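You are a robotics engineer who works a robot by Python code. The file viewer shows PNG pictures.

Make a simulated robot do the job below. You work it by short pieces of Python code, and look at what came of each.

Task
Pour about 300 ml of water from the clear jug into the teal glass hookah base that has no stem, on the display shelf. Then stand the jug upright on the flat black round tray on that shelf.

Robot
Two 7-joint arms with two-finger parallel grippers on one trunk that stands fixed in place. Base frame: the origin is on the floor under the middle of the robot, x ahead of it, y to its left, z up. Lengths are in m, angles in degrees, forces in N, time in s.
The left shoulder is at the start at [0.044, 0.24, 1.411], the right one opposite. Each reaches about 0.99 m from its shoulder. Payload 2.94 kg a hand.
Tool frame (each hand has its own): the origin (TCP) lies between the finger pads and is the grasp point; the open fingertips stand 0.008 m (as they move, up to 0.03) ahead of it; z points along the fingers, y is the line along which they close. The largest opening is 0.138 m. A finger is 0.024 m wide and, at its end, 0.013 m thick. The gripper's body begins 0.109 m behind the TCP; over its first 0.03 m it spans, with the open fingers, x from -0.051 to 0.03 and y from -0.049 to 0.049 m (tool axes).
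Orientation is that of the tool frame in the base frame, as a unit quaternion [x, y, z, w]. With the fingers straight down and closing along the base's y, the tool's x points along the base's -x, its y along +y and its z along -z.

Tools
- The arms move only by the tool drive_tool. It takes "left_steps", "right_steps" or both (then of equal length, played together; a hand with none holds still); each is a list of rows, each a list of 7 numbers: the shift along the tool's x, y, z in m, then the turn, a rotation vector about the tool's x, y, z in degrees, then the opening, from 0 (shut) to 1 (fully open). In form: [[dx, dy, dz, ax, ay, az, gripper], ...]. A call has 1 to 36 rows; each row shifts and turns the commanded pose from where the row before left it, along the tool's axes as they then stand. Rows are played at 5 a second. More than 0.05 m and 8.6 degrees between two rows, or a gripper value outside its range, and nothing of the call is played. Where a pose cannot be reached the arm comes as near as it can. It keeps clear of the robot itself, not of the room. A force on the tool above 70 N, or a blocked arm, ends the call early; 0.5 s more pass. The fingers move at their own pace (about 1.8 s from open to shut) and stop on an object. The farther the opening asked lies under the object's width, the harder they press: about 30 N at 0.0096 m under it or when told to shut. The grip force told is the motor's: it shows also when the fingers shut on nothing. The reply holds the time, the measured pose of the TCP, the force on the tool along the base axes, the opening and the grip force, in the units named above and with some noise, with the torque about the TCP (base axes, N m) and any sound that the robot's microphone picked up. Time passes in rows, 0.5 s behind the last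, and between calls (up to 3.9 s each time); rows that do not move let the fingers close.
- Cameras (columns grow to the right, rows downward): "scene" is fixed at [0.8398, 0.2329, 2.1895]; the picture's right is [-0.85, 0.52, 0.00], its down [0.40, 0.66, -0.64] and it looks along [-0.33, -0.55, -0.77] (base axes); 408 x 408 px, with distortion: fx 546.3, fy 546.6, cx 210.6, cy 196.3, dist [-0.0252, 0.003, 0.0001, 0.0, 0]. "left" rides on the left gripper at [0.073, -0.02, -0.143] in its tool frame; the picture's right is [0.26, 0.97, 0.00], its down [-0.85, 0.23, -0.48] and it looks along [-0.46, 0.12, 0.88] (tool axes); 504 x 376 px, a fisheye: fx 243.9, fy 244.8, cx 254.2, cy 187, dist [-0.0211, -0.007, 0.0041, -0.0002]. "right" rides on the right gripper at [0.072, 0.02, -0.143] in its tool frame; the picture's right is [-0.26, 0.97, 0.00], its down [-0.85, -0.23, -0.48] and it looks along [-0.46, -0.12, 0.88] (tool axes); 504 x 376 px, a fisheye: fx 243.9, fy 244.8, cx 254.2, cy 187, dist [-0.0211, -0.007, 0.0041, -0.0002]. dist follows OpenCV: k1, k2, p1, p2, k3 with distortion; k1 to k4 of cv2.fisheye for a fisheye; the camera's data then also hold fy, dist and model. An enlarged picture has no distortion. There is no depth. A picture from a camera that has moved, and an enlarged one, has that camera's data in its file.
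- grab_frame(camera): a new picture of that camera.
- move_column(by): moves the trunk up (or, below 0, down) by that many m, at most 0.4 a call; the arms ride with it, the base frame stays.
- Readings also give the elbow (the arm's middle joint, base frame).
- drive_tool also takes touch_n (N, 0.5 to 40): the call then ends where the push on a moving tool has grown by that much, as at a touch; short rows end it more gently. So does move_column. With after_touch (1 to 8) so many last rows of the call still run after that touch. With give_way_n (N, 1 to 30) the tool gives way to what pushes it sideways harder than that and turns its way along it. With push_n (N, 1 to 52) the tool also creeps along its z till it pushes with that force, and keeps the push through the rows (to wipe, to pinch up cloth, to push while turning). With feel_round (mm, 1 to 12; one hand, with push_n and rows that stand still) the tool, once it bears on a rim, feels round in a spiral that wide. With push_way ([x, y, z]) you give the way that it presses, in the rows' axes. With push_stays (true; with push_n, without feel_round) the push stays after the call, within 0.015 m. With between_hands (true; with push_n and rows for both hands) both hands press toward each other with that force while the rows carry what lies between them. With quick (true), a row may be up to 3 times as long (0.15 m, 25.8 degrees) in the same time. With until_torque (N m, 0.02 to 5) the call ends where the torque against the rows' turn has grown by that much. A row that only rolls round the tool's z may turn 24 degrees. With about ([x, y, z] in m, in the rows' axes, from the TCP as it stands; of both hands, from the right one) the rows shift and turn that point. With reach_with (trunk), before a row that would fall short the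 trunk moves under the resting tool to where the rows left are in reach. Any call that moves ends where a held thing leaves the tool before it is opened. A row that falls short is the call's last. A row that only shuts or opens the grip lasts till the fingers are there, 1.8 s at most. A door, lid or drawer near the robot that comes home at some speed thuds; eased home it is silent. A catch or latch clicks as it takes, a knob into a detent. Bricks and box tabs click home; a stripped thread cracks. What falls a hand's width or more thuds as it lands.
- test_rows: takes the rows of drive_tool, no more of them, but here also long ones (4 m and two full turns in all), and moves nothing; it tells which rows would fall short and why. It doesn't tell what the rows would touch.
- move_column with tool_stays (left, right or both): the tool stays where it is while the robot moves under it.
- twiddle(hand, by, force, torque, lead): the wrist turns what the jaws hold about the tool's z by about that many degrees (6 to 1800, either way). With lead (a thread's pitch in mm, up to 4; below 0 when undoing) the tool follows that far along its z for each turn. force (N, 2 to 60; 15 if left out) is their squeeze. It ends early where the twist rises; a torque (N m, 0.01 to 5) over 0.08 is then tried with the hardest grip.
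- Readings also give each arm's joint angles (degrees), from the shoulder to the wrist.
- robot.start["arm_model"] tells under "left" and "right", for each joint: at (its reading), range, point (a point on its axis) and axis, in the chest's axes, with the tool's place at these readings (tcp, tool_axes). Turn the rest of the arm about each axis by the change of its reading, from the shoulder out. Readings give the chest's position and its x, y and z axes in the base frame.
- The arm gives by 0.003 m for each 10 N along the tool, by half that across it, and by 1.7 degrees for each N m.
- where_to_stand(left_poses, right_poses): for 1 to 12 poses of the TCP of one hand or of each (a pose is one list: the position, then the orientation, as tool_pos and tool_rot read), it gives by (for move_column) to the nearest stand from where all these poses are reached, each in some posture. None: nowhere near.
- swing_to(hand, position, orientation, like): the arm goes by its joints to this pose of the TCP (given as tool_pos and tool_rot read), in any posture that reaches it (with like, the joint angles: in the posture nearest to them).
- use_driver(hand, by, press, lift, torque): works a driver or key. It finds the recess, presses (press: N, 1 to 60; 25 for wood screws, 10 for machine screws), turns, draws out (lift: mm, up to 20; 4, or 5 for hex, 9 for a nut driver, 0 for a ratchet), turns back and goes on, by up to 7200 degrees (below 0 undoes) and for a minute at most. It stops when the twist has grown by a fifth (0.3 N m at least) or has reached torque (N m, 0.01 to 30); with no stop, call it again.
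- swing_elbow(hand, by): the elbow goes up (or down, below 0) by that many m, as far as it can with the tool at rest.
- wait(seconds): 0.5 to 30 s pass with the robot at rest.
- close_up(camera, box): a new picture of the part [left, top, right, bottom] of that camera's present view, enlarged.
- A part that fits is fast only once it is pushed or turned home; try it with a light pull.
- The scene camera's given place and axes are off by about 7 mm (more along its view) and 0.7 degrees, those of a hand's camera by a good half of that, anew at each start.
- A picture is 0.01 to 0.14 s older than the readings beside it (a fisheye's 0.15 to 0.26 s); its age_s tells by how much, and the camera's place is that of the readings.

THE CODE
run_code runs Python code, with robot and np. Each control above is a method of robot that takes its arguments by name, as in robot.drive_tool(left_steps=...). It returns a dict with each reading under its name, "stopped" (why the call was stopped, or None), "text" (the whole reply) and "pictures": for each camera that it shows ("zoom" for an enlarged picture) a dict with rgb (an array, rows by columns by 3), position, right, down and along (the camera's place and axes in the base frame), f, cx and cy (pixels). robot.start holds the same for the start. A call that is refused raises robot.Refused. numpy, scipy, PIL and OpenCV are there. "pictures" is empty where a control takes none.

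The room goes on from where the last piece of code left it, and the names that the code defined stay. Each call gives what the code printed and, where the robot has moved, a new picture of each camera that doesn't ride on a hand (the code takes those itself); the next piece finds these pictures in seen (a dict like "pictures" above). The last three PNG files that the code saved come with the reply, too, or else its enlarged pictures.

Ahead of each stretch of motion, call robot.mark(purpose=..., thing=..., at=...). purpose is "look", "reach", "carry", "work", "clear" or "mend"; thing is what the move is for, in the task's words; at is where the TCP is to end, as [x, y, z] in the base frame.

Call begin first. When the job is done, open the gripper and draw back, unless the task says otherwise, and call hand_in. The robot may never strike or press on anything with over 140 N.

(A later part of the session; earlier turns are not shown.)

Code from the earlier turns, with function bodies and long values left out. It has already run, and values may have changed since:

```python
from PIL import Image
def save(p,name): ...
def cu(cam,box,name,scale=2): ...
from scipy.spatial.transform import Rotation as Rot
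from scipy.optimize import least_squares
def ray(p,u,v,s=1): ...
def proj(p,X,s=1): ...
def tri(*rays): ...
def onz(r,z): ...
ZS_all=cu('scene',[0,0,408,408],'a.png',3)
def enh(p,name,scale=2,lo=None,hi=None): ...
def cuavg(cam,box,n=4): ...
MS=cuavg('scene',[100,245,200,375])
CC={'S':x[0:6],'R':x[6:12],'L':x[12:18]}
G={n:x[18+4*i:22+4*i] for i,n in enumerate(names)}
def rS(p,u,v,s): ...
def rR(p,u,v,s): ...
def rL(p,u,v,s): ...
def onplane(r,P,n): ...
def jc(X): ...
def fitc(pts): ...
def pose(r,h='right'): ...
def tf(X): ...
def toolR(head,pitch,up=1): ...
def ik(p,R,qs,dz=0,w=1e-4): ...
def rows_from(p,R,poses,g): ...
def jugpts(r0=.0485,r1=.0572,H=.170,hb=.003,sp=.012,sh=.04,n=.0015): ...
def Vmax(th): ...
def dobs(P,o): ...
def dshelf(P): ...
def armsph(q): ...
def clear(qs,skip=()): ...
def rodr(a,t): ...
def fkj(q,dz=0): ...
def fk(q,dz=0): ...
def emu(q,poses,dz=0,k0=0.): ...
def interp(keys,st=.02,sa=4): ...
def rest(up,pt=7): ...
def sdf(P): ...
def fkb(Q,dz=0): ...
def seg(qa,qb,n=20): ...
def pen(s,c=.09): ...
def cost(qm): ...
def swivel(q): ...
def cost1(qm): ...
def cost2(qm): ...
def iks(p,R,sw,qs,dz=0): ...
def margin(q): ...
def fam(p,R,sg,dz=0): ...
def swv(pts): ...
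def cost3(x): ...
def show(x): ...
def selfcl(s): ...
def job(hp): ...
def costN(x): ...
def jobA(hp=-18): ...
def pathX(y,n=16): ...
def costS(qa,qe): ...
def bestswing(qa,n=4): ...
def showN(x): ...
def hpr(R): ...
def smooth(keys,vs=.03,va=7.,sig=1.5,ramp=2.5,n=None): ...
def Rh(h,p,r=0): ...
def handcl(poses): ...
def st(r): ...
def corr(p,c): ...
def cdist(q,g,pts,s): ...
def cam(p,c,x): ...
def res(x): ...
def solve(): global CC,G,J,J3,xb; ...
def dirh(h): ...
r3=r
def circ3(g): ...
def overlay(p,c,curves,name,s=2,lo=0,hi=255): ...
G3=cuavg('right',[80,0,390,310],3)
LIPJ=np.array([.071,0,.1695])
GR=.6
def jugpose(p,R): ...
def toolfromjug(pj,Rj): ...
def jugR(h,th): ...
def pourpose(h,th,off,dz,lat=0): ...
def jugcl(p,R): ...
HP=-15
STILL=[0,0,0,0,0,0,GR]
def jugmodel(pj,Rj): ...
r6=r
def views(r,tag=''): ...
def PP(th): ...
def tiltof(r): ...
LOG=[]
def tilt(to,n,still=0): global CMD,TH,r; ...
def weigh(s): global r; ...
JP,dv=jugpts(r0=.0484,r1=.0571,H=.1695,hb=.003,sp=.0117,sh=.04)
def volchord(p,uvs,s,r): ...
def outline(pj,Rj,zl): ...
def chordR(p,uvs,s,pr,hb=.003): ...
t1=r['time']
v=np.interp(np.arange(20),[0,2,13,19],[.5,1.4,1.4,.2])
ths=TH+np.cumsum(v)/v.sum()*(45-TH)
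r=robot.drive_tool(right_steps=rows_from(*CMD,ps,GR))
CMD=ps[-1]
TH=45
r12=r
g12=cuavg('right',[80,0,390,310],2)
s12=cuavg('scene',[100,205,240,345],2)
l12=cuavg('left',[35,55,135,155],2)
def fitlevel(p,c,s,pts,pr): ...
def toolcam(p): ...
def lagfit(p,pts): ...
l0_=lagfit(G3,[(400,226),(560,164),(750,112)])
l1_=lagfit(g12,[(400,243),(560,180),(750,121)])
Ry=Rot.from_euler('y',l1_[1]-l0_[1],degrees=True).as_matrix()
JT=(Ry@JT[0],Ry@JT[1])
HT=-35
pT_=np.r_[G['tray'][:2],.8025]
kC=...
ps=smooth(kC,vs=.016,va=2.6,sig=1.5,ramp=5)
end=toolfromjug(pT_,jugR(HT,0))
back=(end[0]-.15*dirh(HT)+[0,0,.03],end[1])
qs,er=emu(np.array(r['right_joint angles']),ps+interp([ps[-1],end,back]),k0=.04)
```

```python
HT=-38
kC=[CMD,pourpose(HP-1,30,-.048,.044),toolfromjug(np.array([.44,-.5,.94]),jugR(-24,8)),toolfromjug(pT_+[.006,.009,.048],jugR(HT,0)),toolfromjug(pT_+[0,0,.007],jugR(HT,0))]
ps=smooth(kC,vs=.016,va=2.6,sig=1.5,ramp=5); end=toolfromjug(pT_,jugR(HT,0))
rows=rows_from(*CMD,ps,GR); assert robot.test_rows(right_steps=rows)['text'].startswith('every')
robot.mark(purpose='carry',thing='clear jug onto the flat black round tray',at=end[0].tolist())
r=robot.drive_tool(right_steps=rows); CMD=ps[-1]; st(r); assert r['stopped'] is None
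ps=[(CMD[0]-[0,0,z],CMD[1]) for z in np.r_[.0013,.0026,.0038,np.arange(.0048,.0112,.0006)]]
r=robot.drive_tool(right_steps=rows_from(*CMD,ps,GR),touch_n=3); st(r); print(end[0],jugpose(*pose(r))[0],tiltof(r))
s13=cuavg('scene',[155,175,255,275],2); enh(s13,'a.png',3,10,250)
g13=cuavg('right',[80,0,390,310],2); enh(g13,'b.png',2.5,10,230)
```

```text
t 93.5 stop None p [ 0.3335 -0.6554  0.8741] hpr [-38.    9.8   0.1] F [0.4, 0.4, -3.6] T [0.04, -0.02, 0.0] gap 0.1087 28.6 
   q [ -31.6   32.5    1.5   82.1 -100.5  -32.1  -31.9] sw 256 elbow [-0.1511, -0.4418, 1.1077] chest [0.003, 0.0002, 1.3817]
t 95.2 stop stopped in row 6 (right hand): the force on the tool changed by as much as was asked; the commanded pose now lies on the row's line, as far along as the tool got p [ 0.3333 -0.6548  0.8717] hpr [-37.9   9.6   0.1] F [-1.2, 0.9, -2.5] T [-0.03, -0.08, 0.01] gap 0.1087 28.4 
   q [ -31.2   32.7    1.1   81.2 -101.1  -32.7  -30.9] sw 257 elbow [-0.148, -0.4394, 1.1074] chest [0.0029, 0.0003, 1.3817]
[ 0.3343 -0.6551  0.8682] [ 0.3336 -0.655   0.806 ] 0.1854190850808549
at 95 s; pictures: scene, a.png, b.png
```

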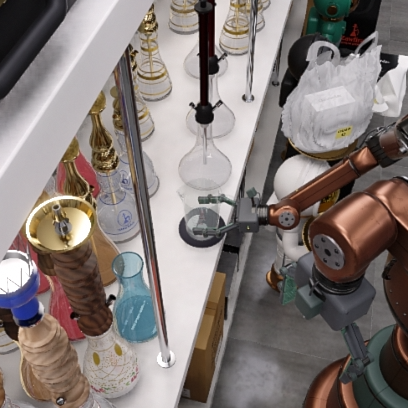

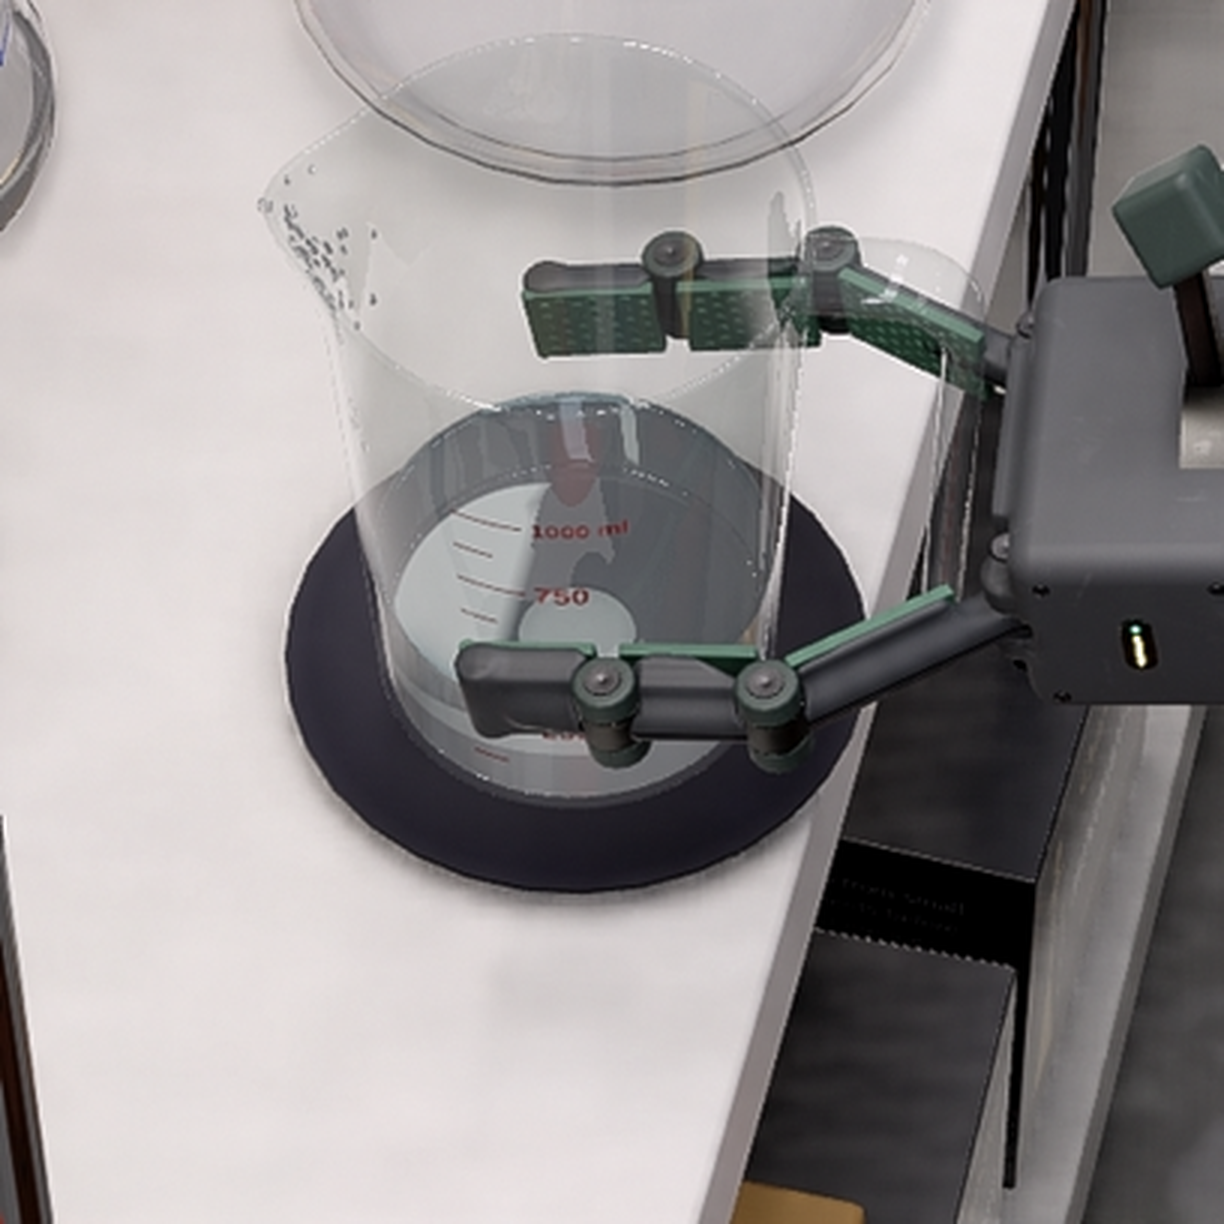

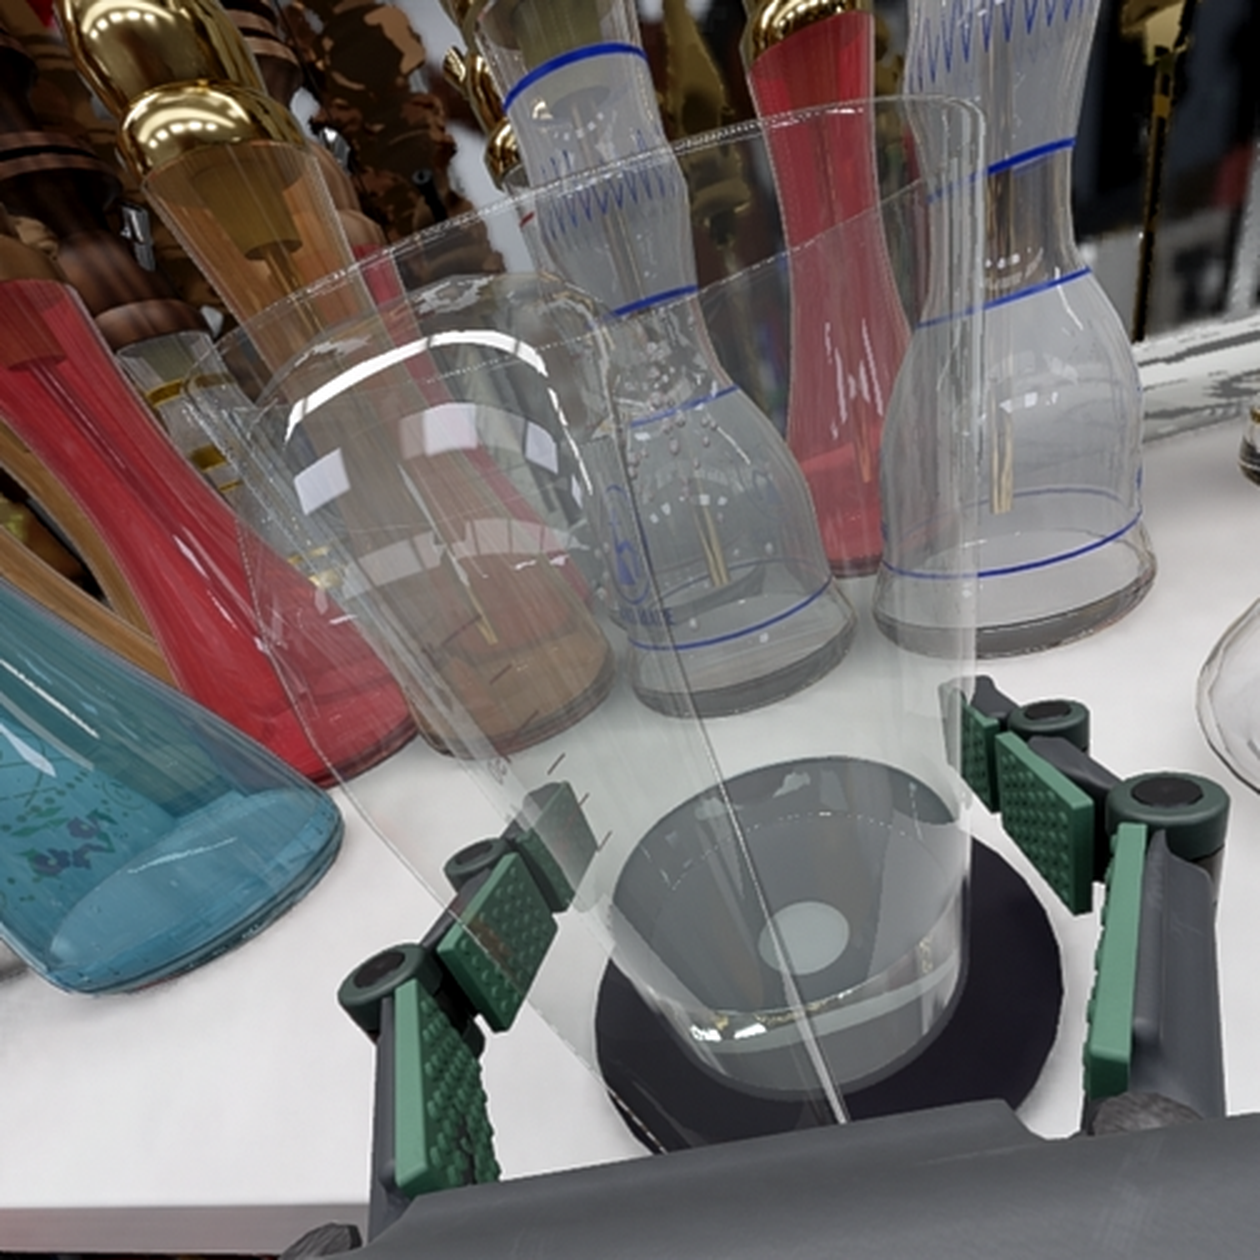

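```python
Rc=CMD[1]; dn=lambda z:[*map(float,Rc.T@[0,0,-z]),0,0,0,GR]
for i in range(4):
    r=robot.drive_tool(right_steps=[dn(.0004),dn(.0004)]+[STILL]*3); print(r['right_tool_pos'],r['right_mean force'],r['right_ft_torque'])
    if r['right_mean force'][2]>-1.2: break
assert r['right_mean force'][2]>-1.2
pc=np.r_[CMD[0][:2],r['right_tool_pos'][2]]; CMD=(pc,Rc); pb=pc-.19*dirh(HT)+[0,0,.04]
ps=smooth([CMD,(pc-.07*dirh(HT)+[0,0,.004],Rc),(pb,Rc)],vs=.02,va=4,sig=1.2,ramp=4)
rows=[[0,0,0,0,0,0,g] for g in(.78,.85,.93,1,1)]+rows_from(*CMD,ps,1); t=robot.test_rows(right_steps=rows)['text']; print(t); assert t.startswith('every')
qs,er=emu(np.array(r['right_joint angles']),ps,k0=.04); print(clear(qs,skip=('jug','handle')))
robot.mark(purpose='clear',thing='clear jug',at=pb.tolist())
r=robot.drive_tool(right_steps=rows); CMD=ps[-1]; st(r); print([k for k in r if k not in r6])
s14=cuavg('scene',[160,180,240,260],3); enh(s14,'a.png',3,10,250)
g14=cuavg('right',[130,50,340,260],3); enh(g14,'b.png',2.5,10,230)
l14=cuavg('left',[30,0,190,160],2); enh(l14,'c.png',2.5,10,240)
```

```text
[0.3334, -0.6548, 0.8718] [0.09, 0.11, -2.85] [-0.02, -0.02, 0.0]
[0.3331, -0.6543, 0.8715] [-0.62, 0.0, -0.75] [-0.06, -0.07, -0.02]
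every row is in reach
{'black1': 0.055, 'shelf': 0.06, 'hm1': 0.165, 'hm2': 0.18}
t 103.2 stop None p [ 0.1829 -0.5376  0.9106] hpr [-38.1   9.4   0.2] F [0.2, -0.5, 0.6] T [0.04, -0.01, 0.02] gap 0.1376 0.1 
   q [ -54.2   27.1   -4.7  101.  -107.4  -43.6  -31.1] sw 292 elbow [-0.2781, -0.3758, 1.1833] chest [0.0029, -0.0016, 1.3811]
["right joints allow a turn about the tool's z of"]
at 103 s; pictures: scene, a.png, b.png, c.png
```

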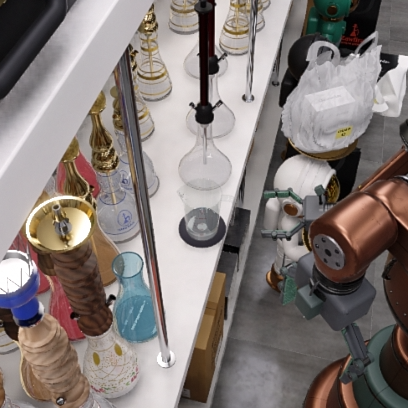

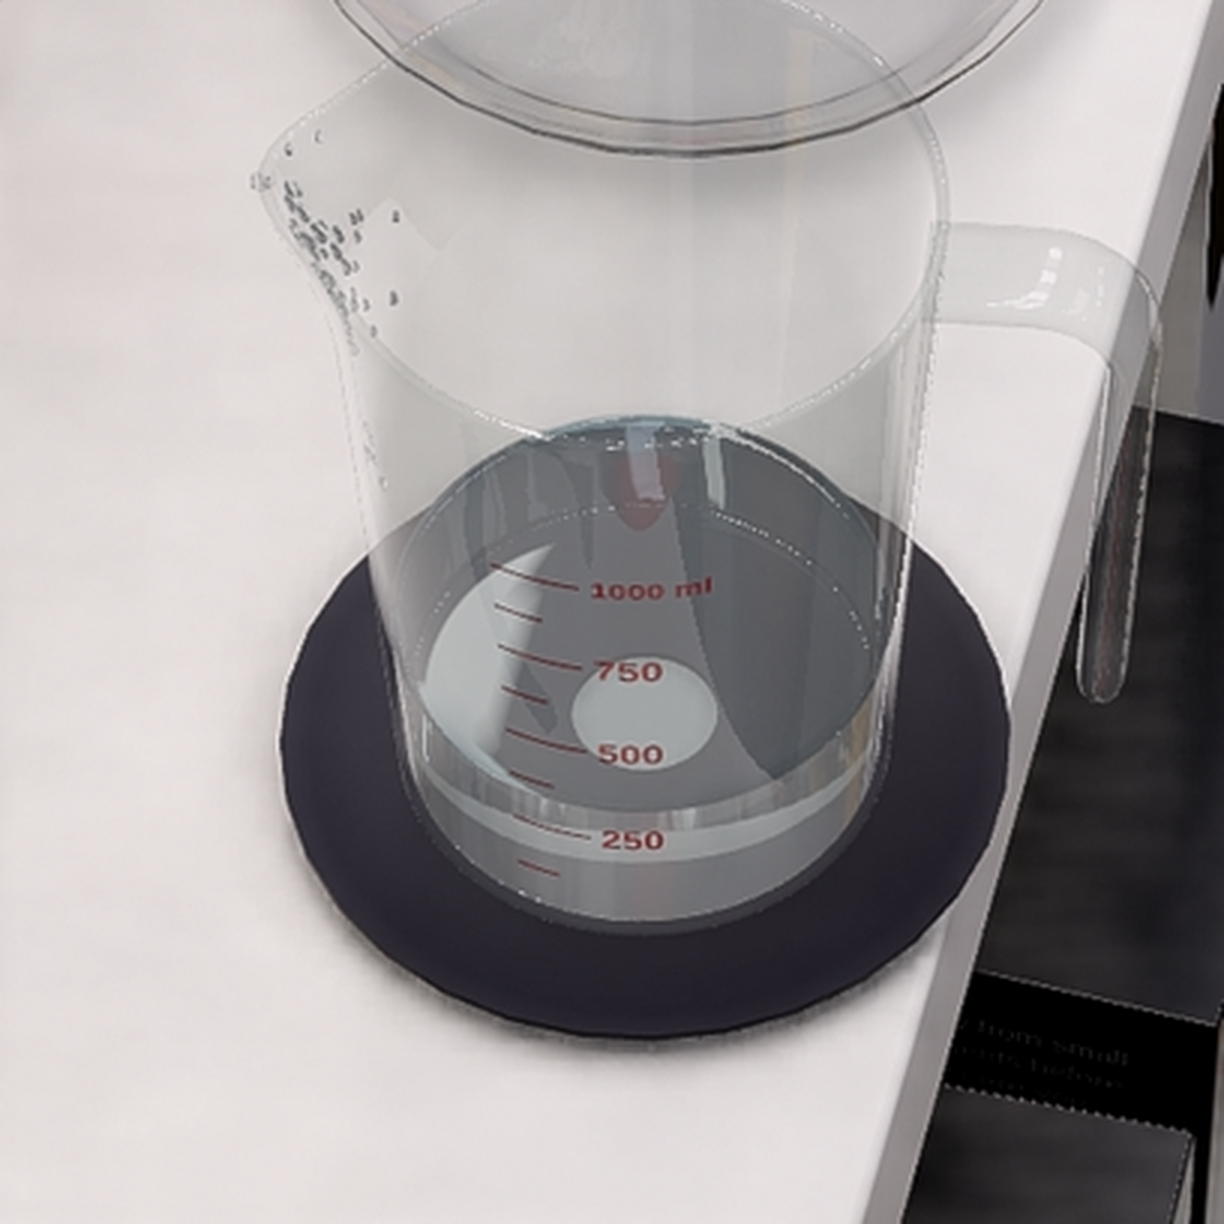

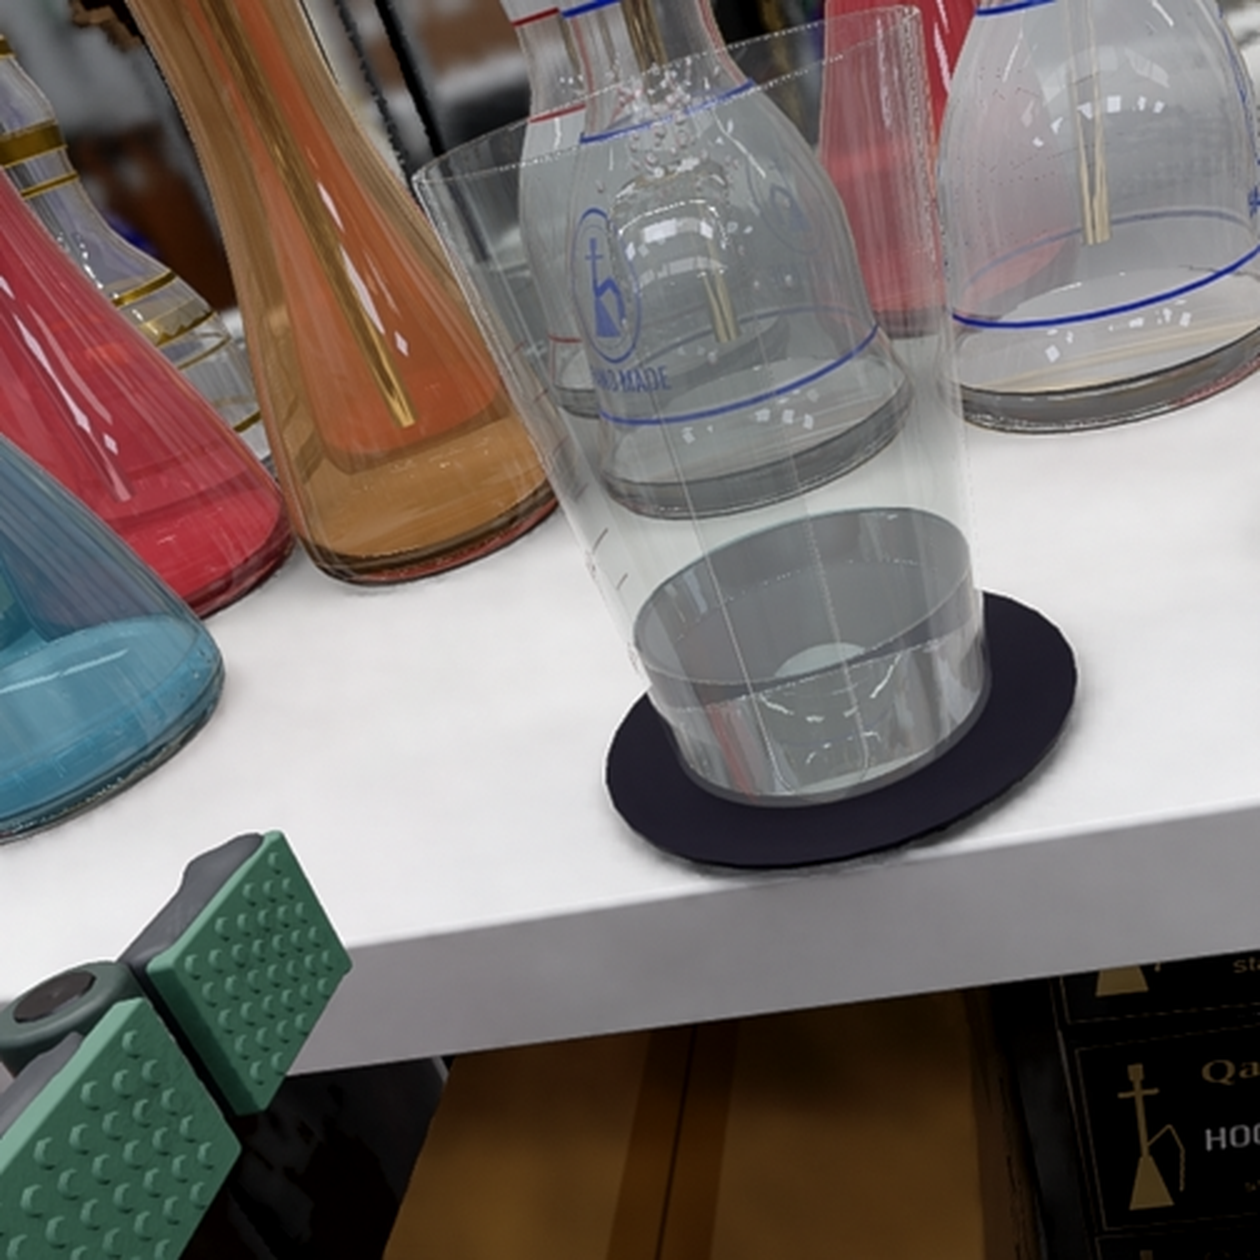

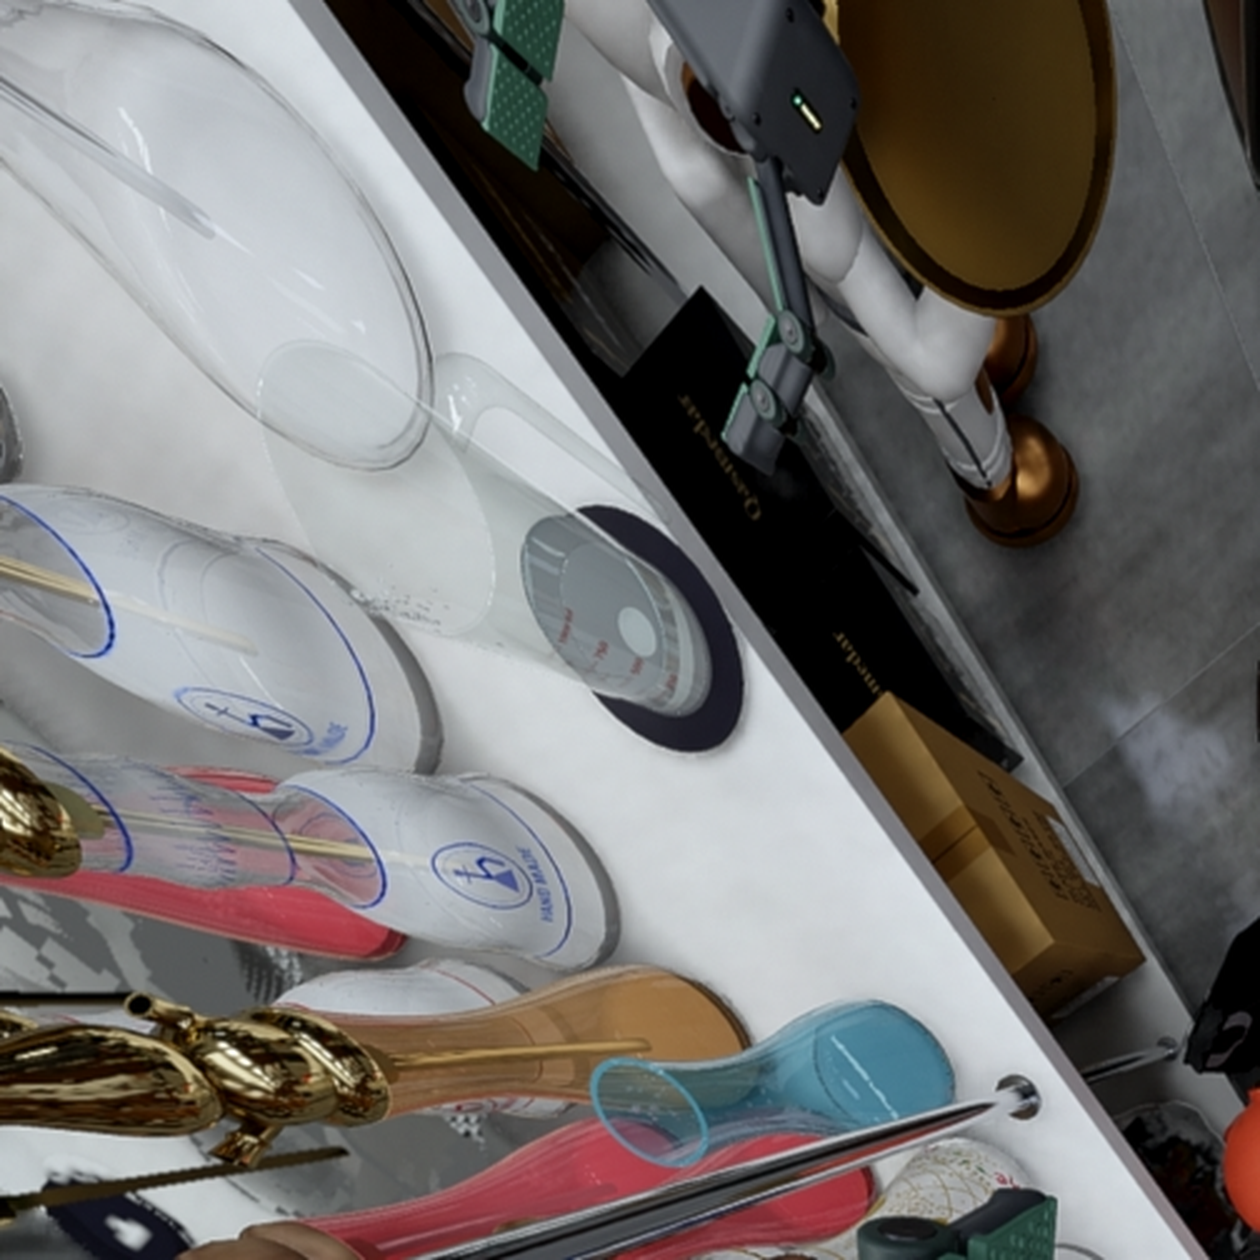

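```python
E=cuavg('scene',[0,0,408,408],2); Image.fromarray(np.hstack([ZS_all['rgb'],E['rgb']]).astype(np.uint8)).resize((1632,816),Image.LANCZOS).save('a.png')
E2=cuavg('scene',[100,245,200,375],3); Image.fromarray(np.hstack([MS['rgb'],E2['rgb']]).astype(np.uint8)).resize((1632,816),Image.LANCZOS).save('b.png')
def f(g): return np.r_[cdist(corr(g14,CC['R']),g,[(633,640),(680,570),(770,524),(880,507),(950,520),(972,555),(930,615),(850,660),(730,685),(660,675)],2.5),cdist(corr(s14,CC['S']),g,[(640,413),(470,473),(397,600),(450,745),(640,810),(800,775),(800,462)],3)]
g=least_squares(f,[.334,-.655,.848,.0505],x_scale=.002).x; print(g,'left in jug',(JP[:,1]<g[2]-.8055).sum()*dv)
```

```text
[ 0.3348 -0.6537  0.85    0.0503] left in jug 321.2595
at 103 s; pictures: a.png, b.png
```

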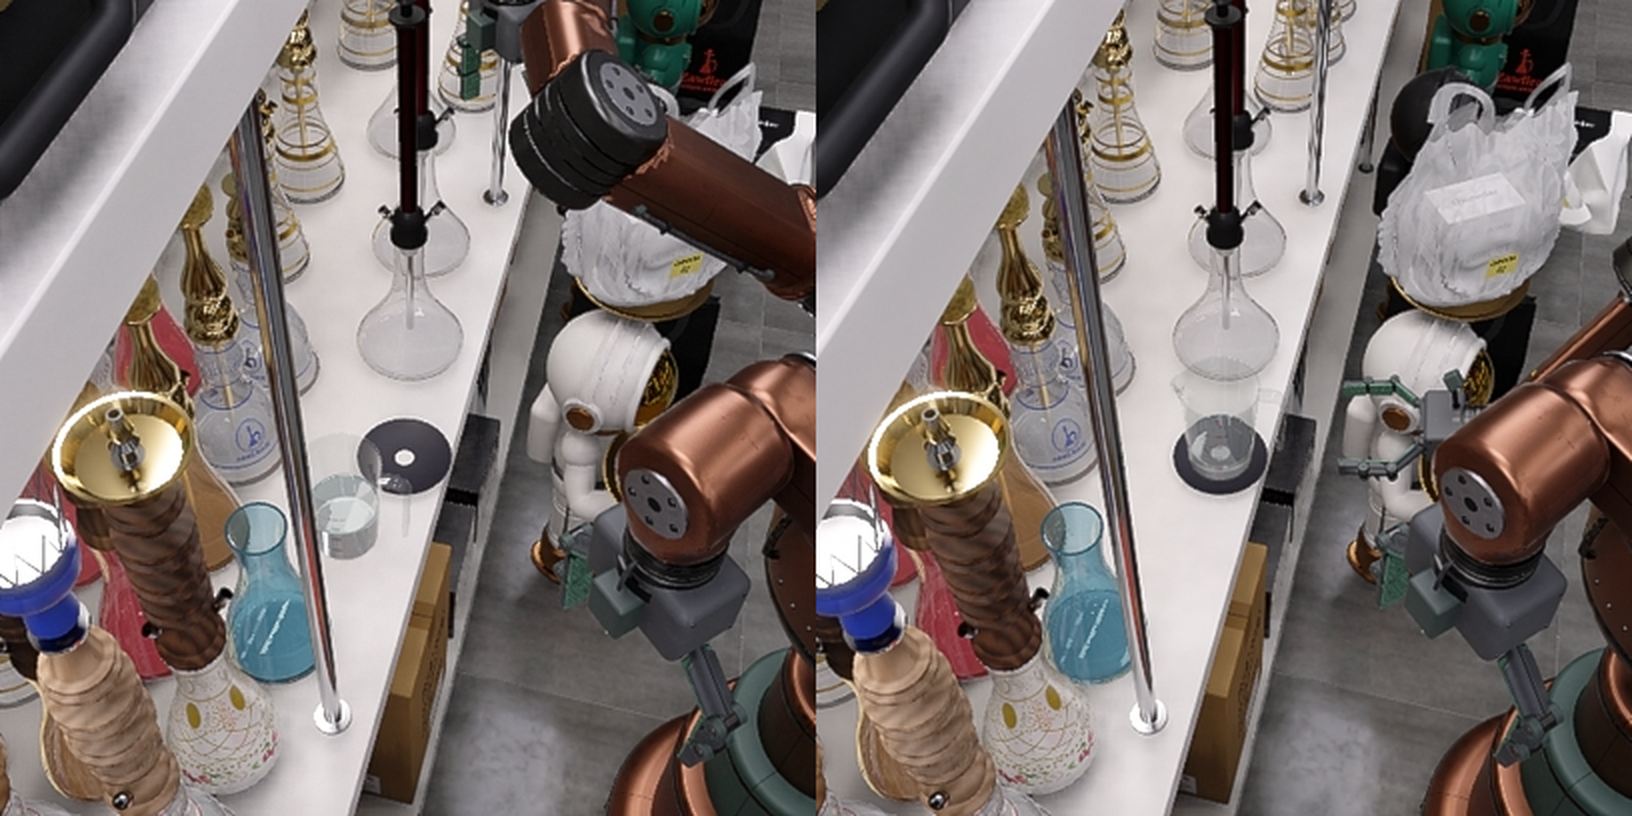

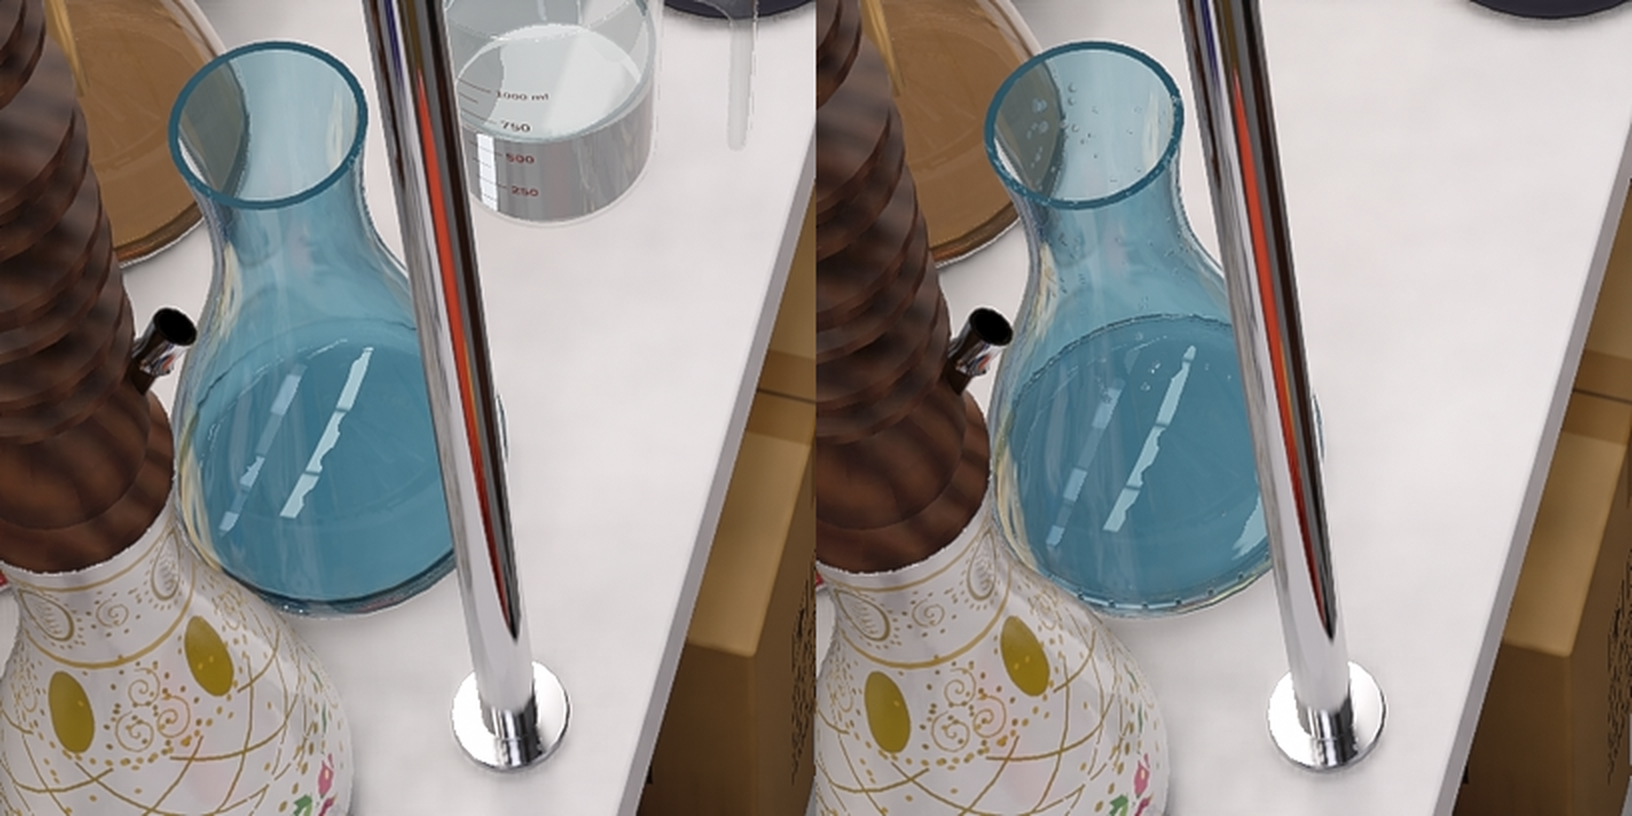

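Request:
hand_in()

```text
Handed in.
```

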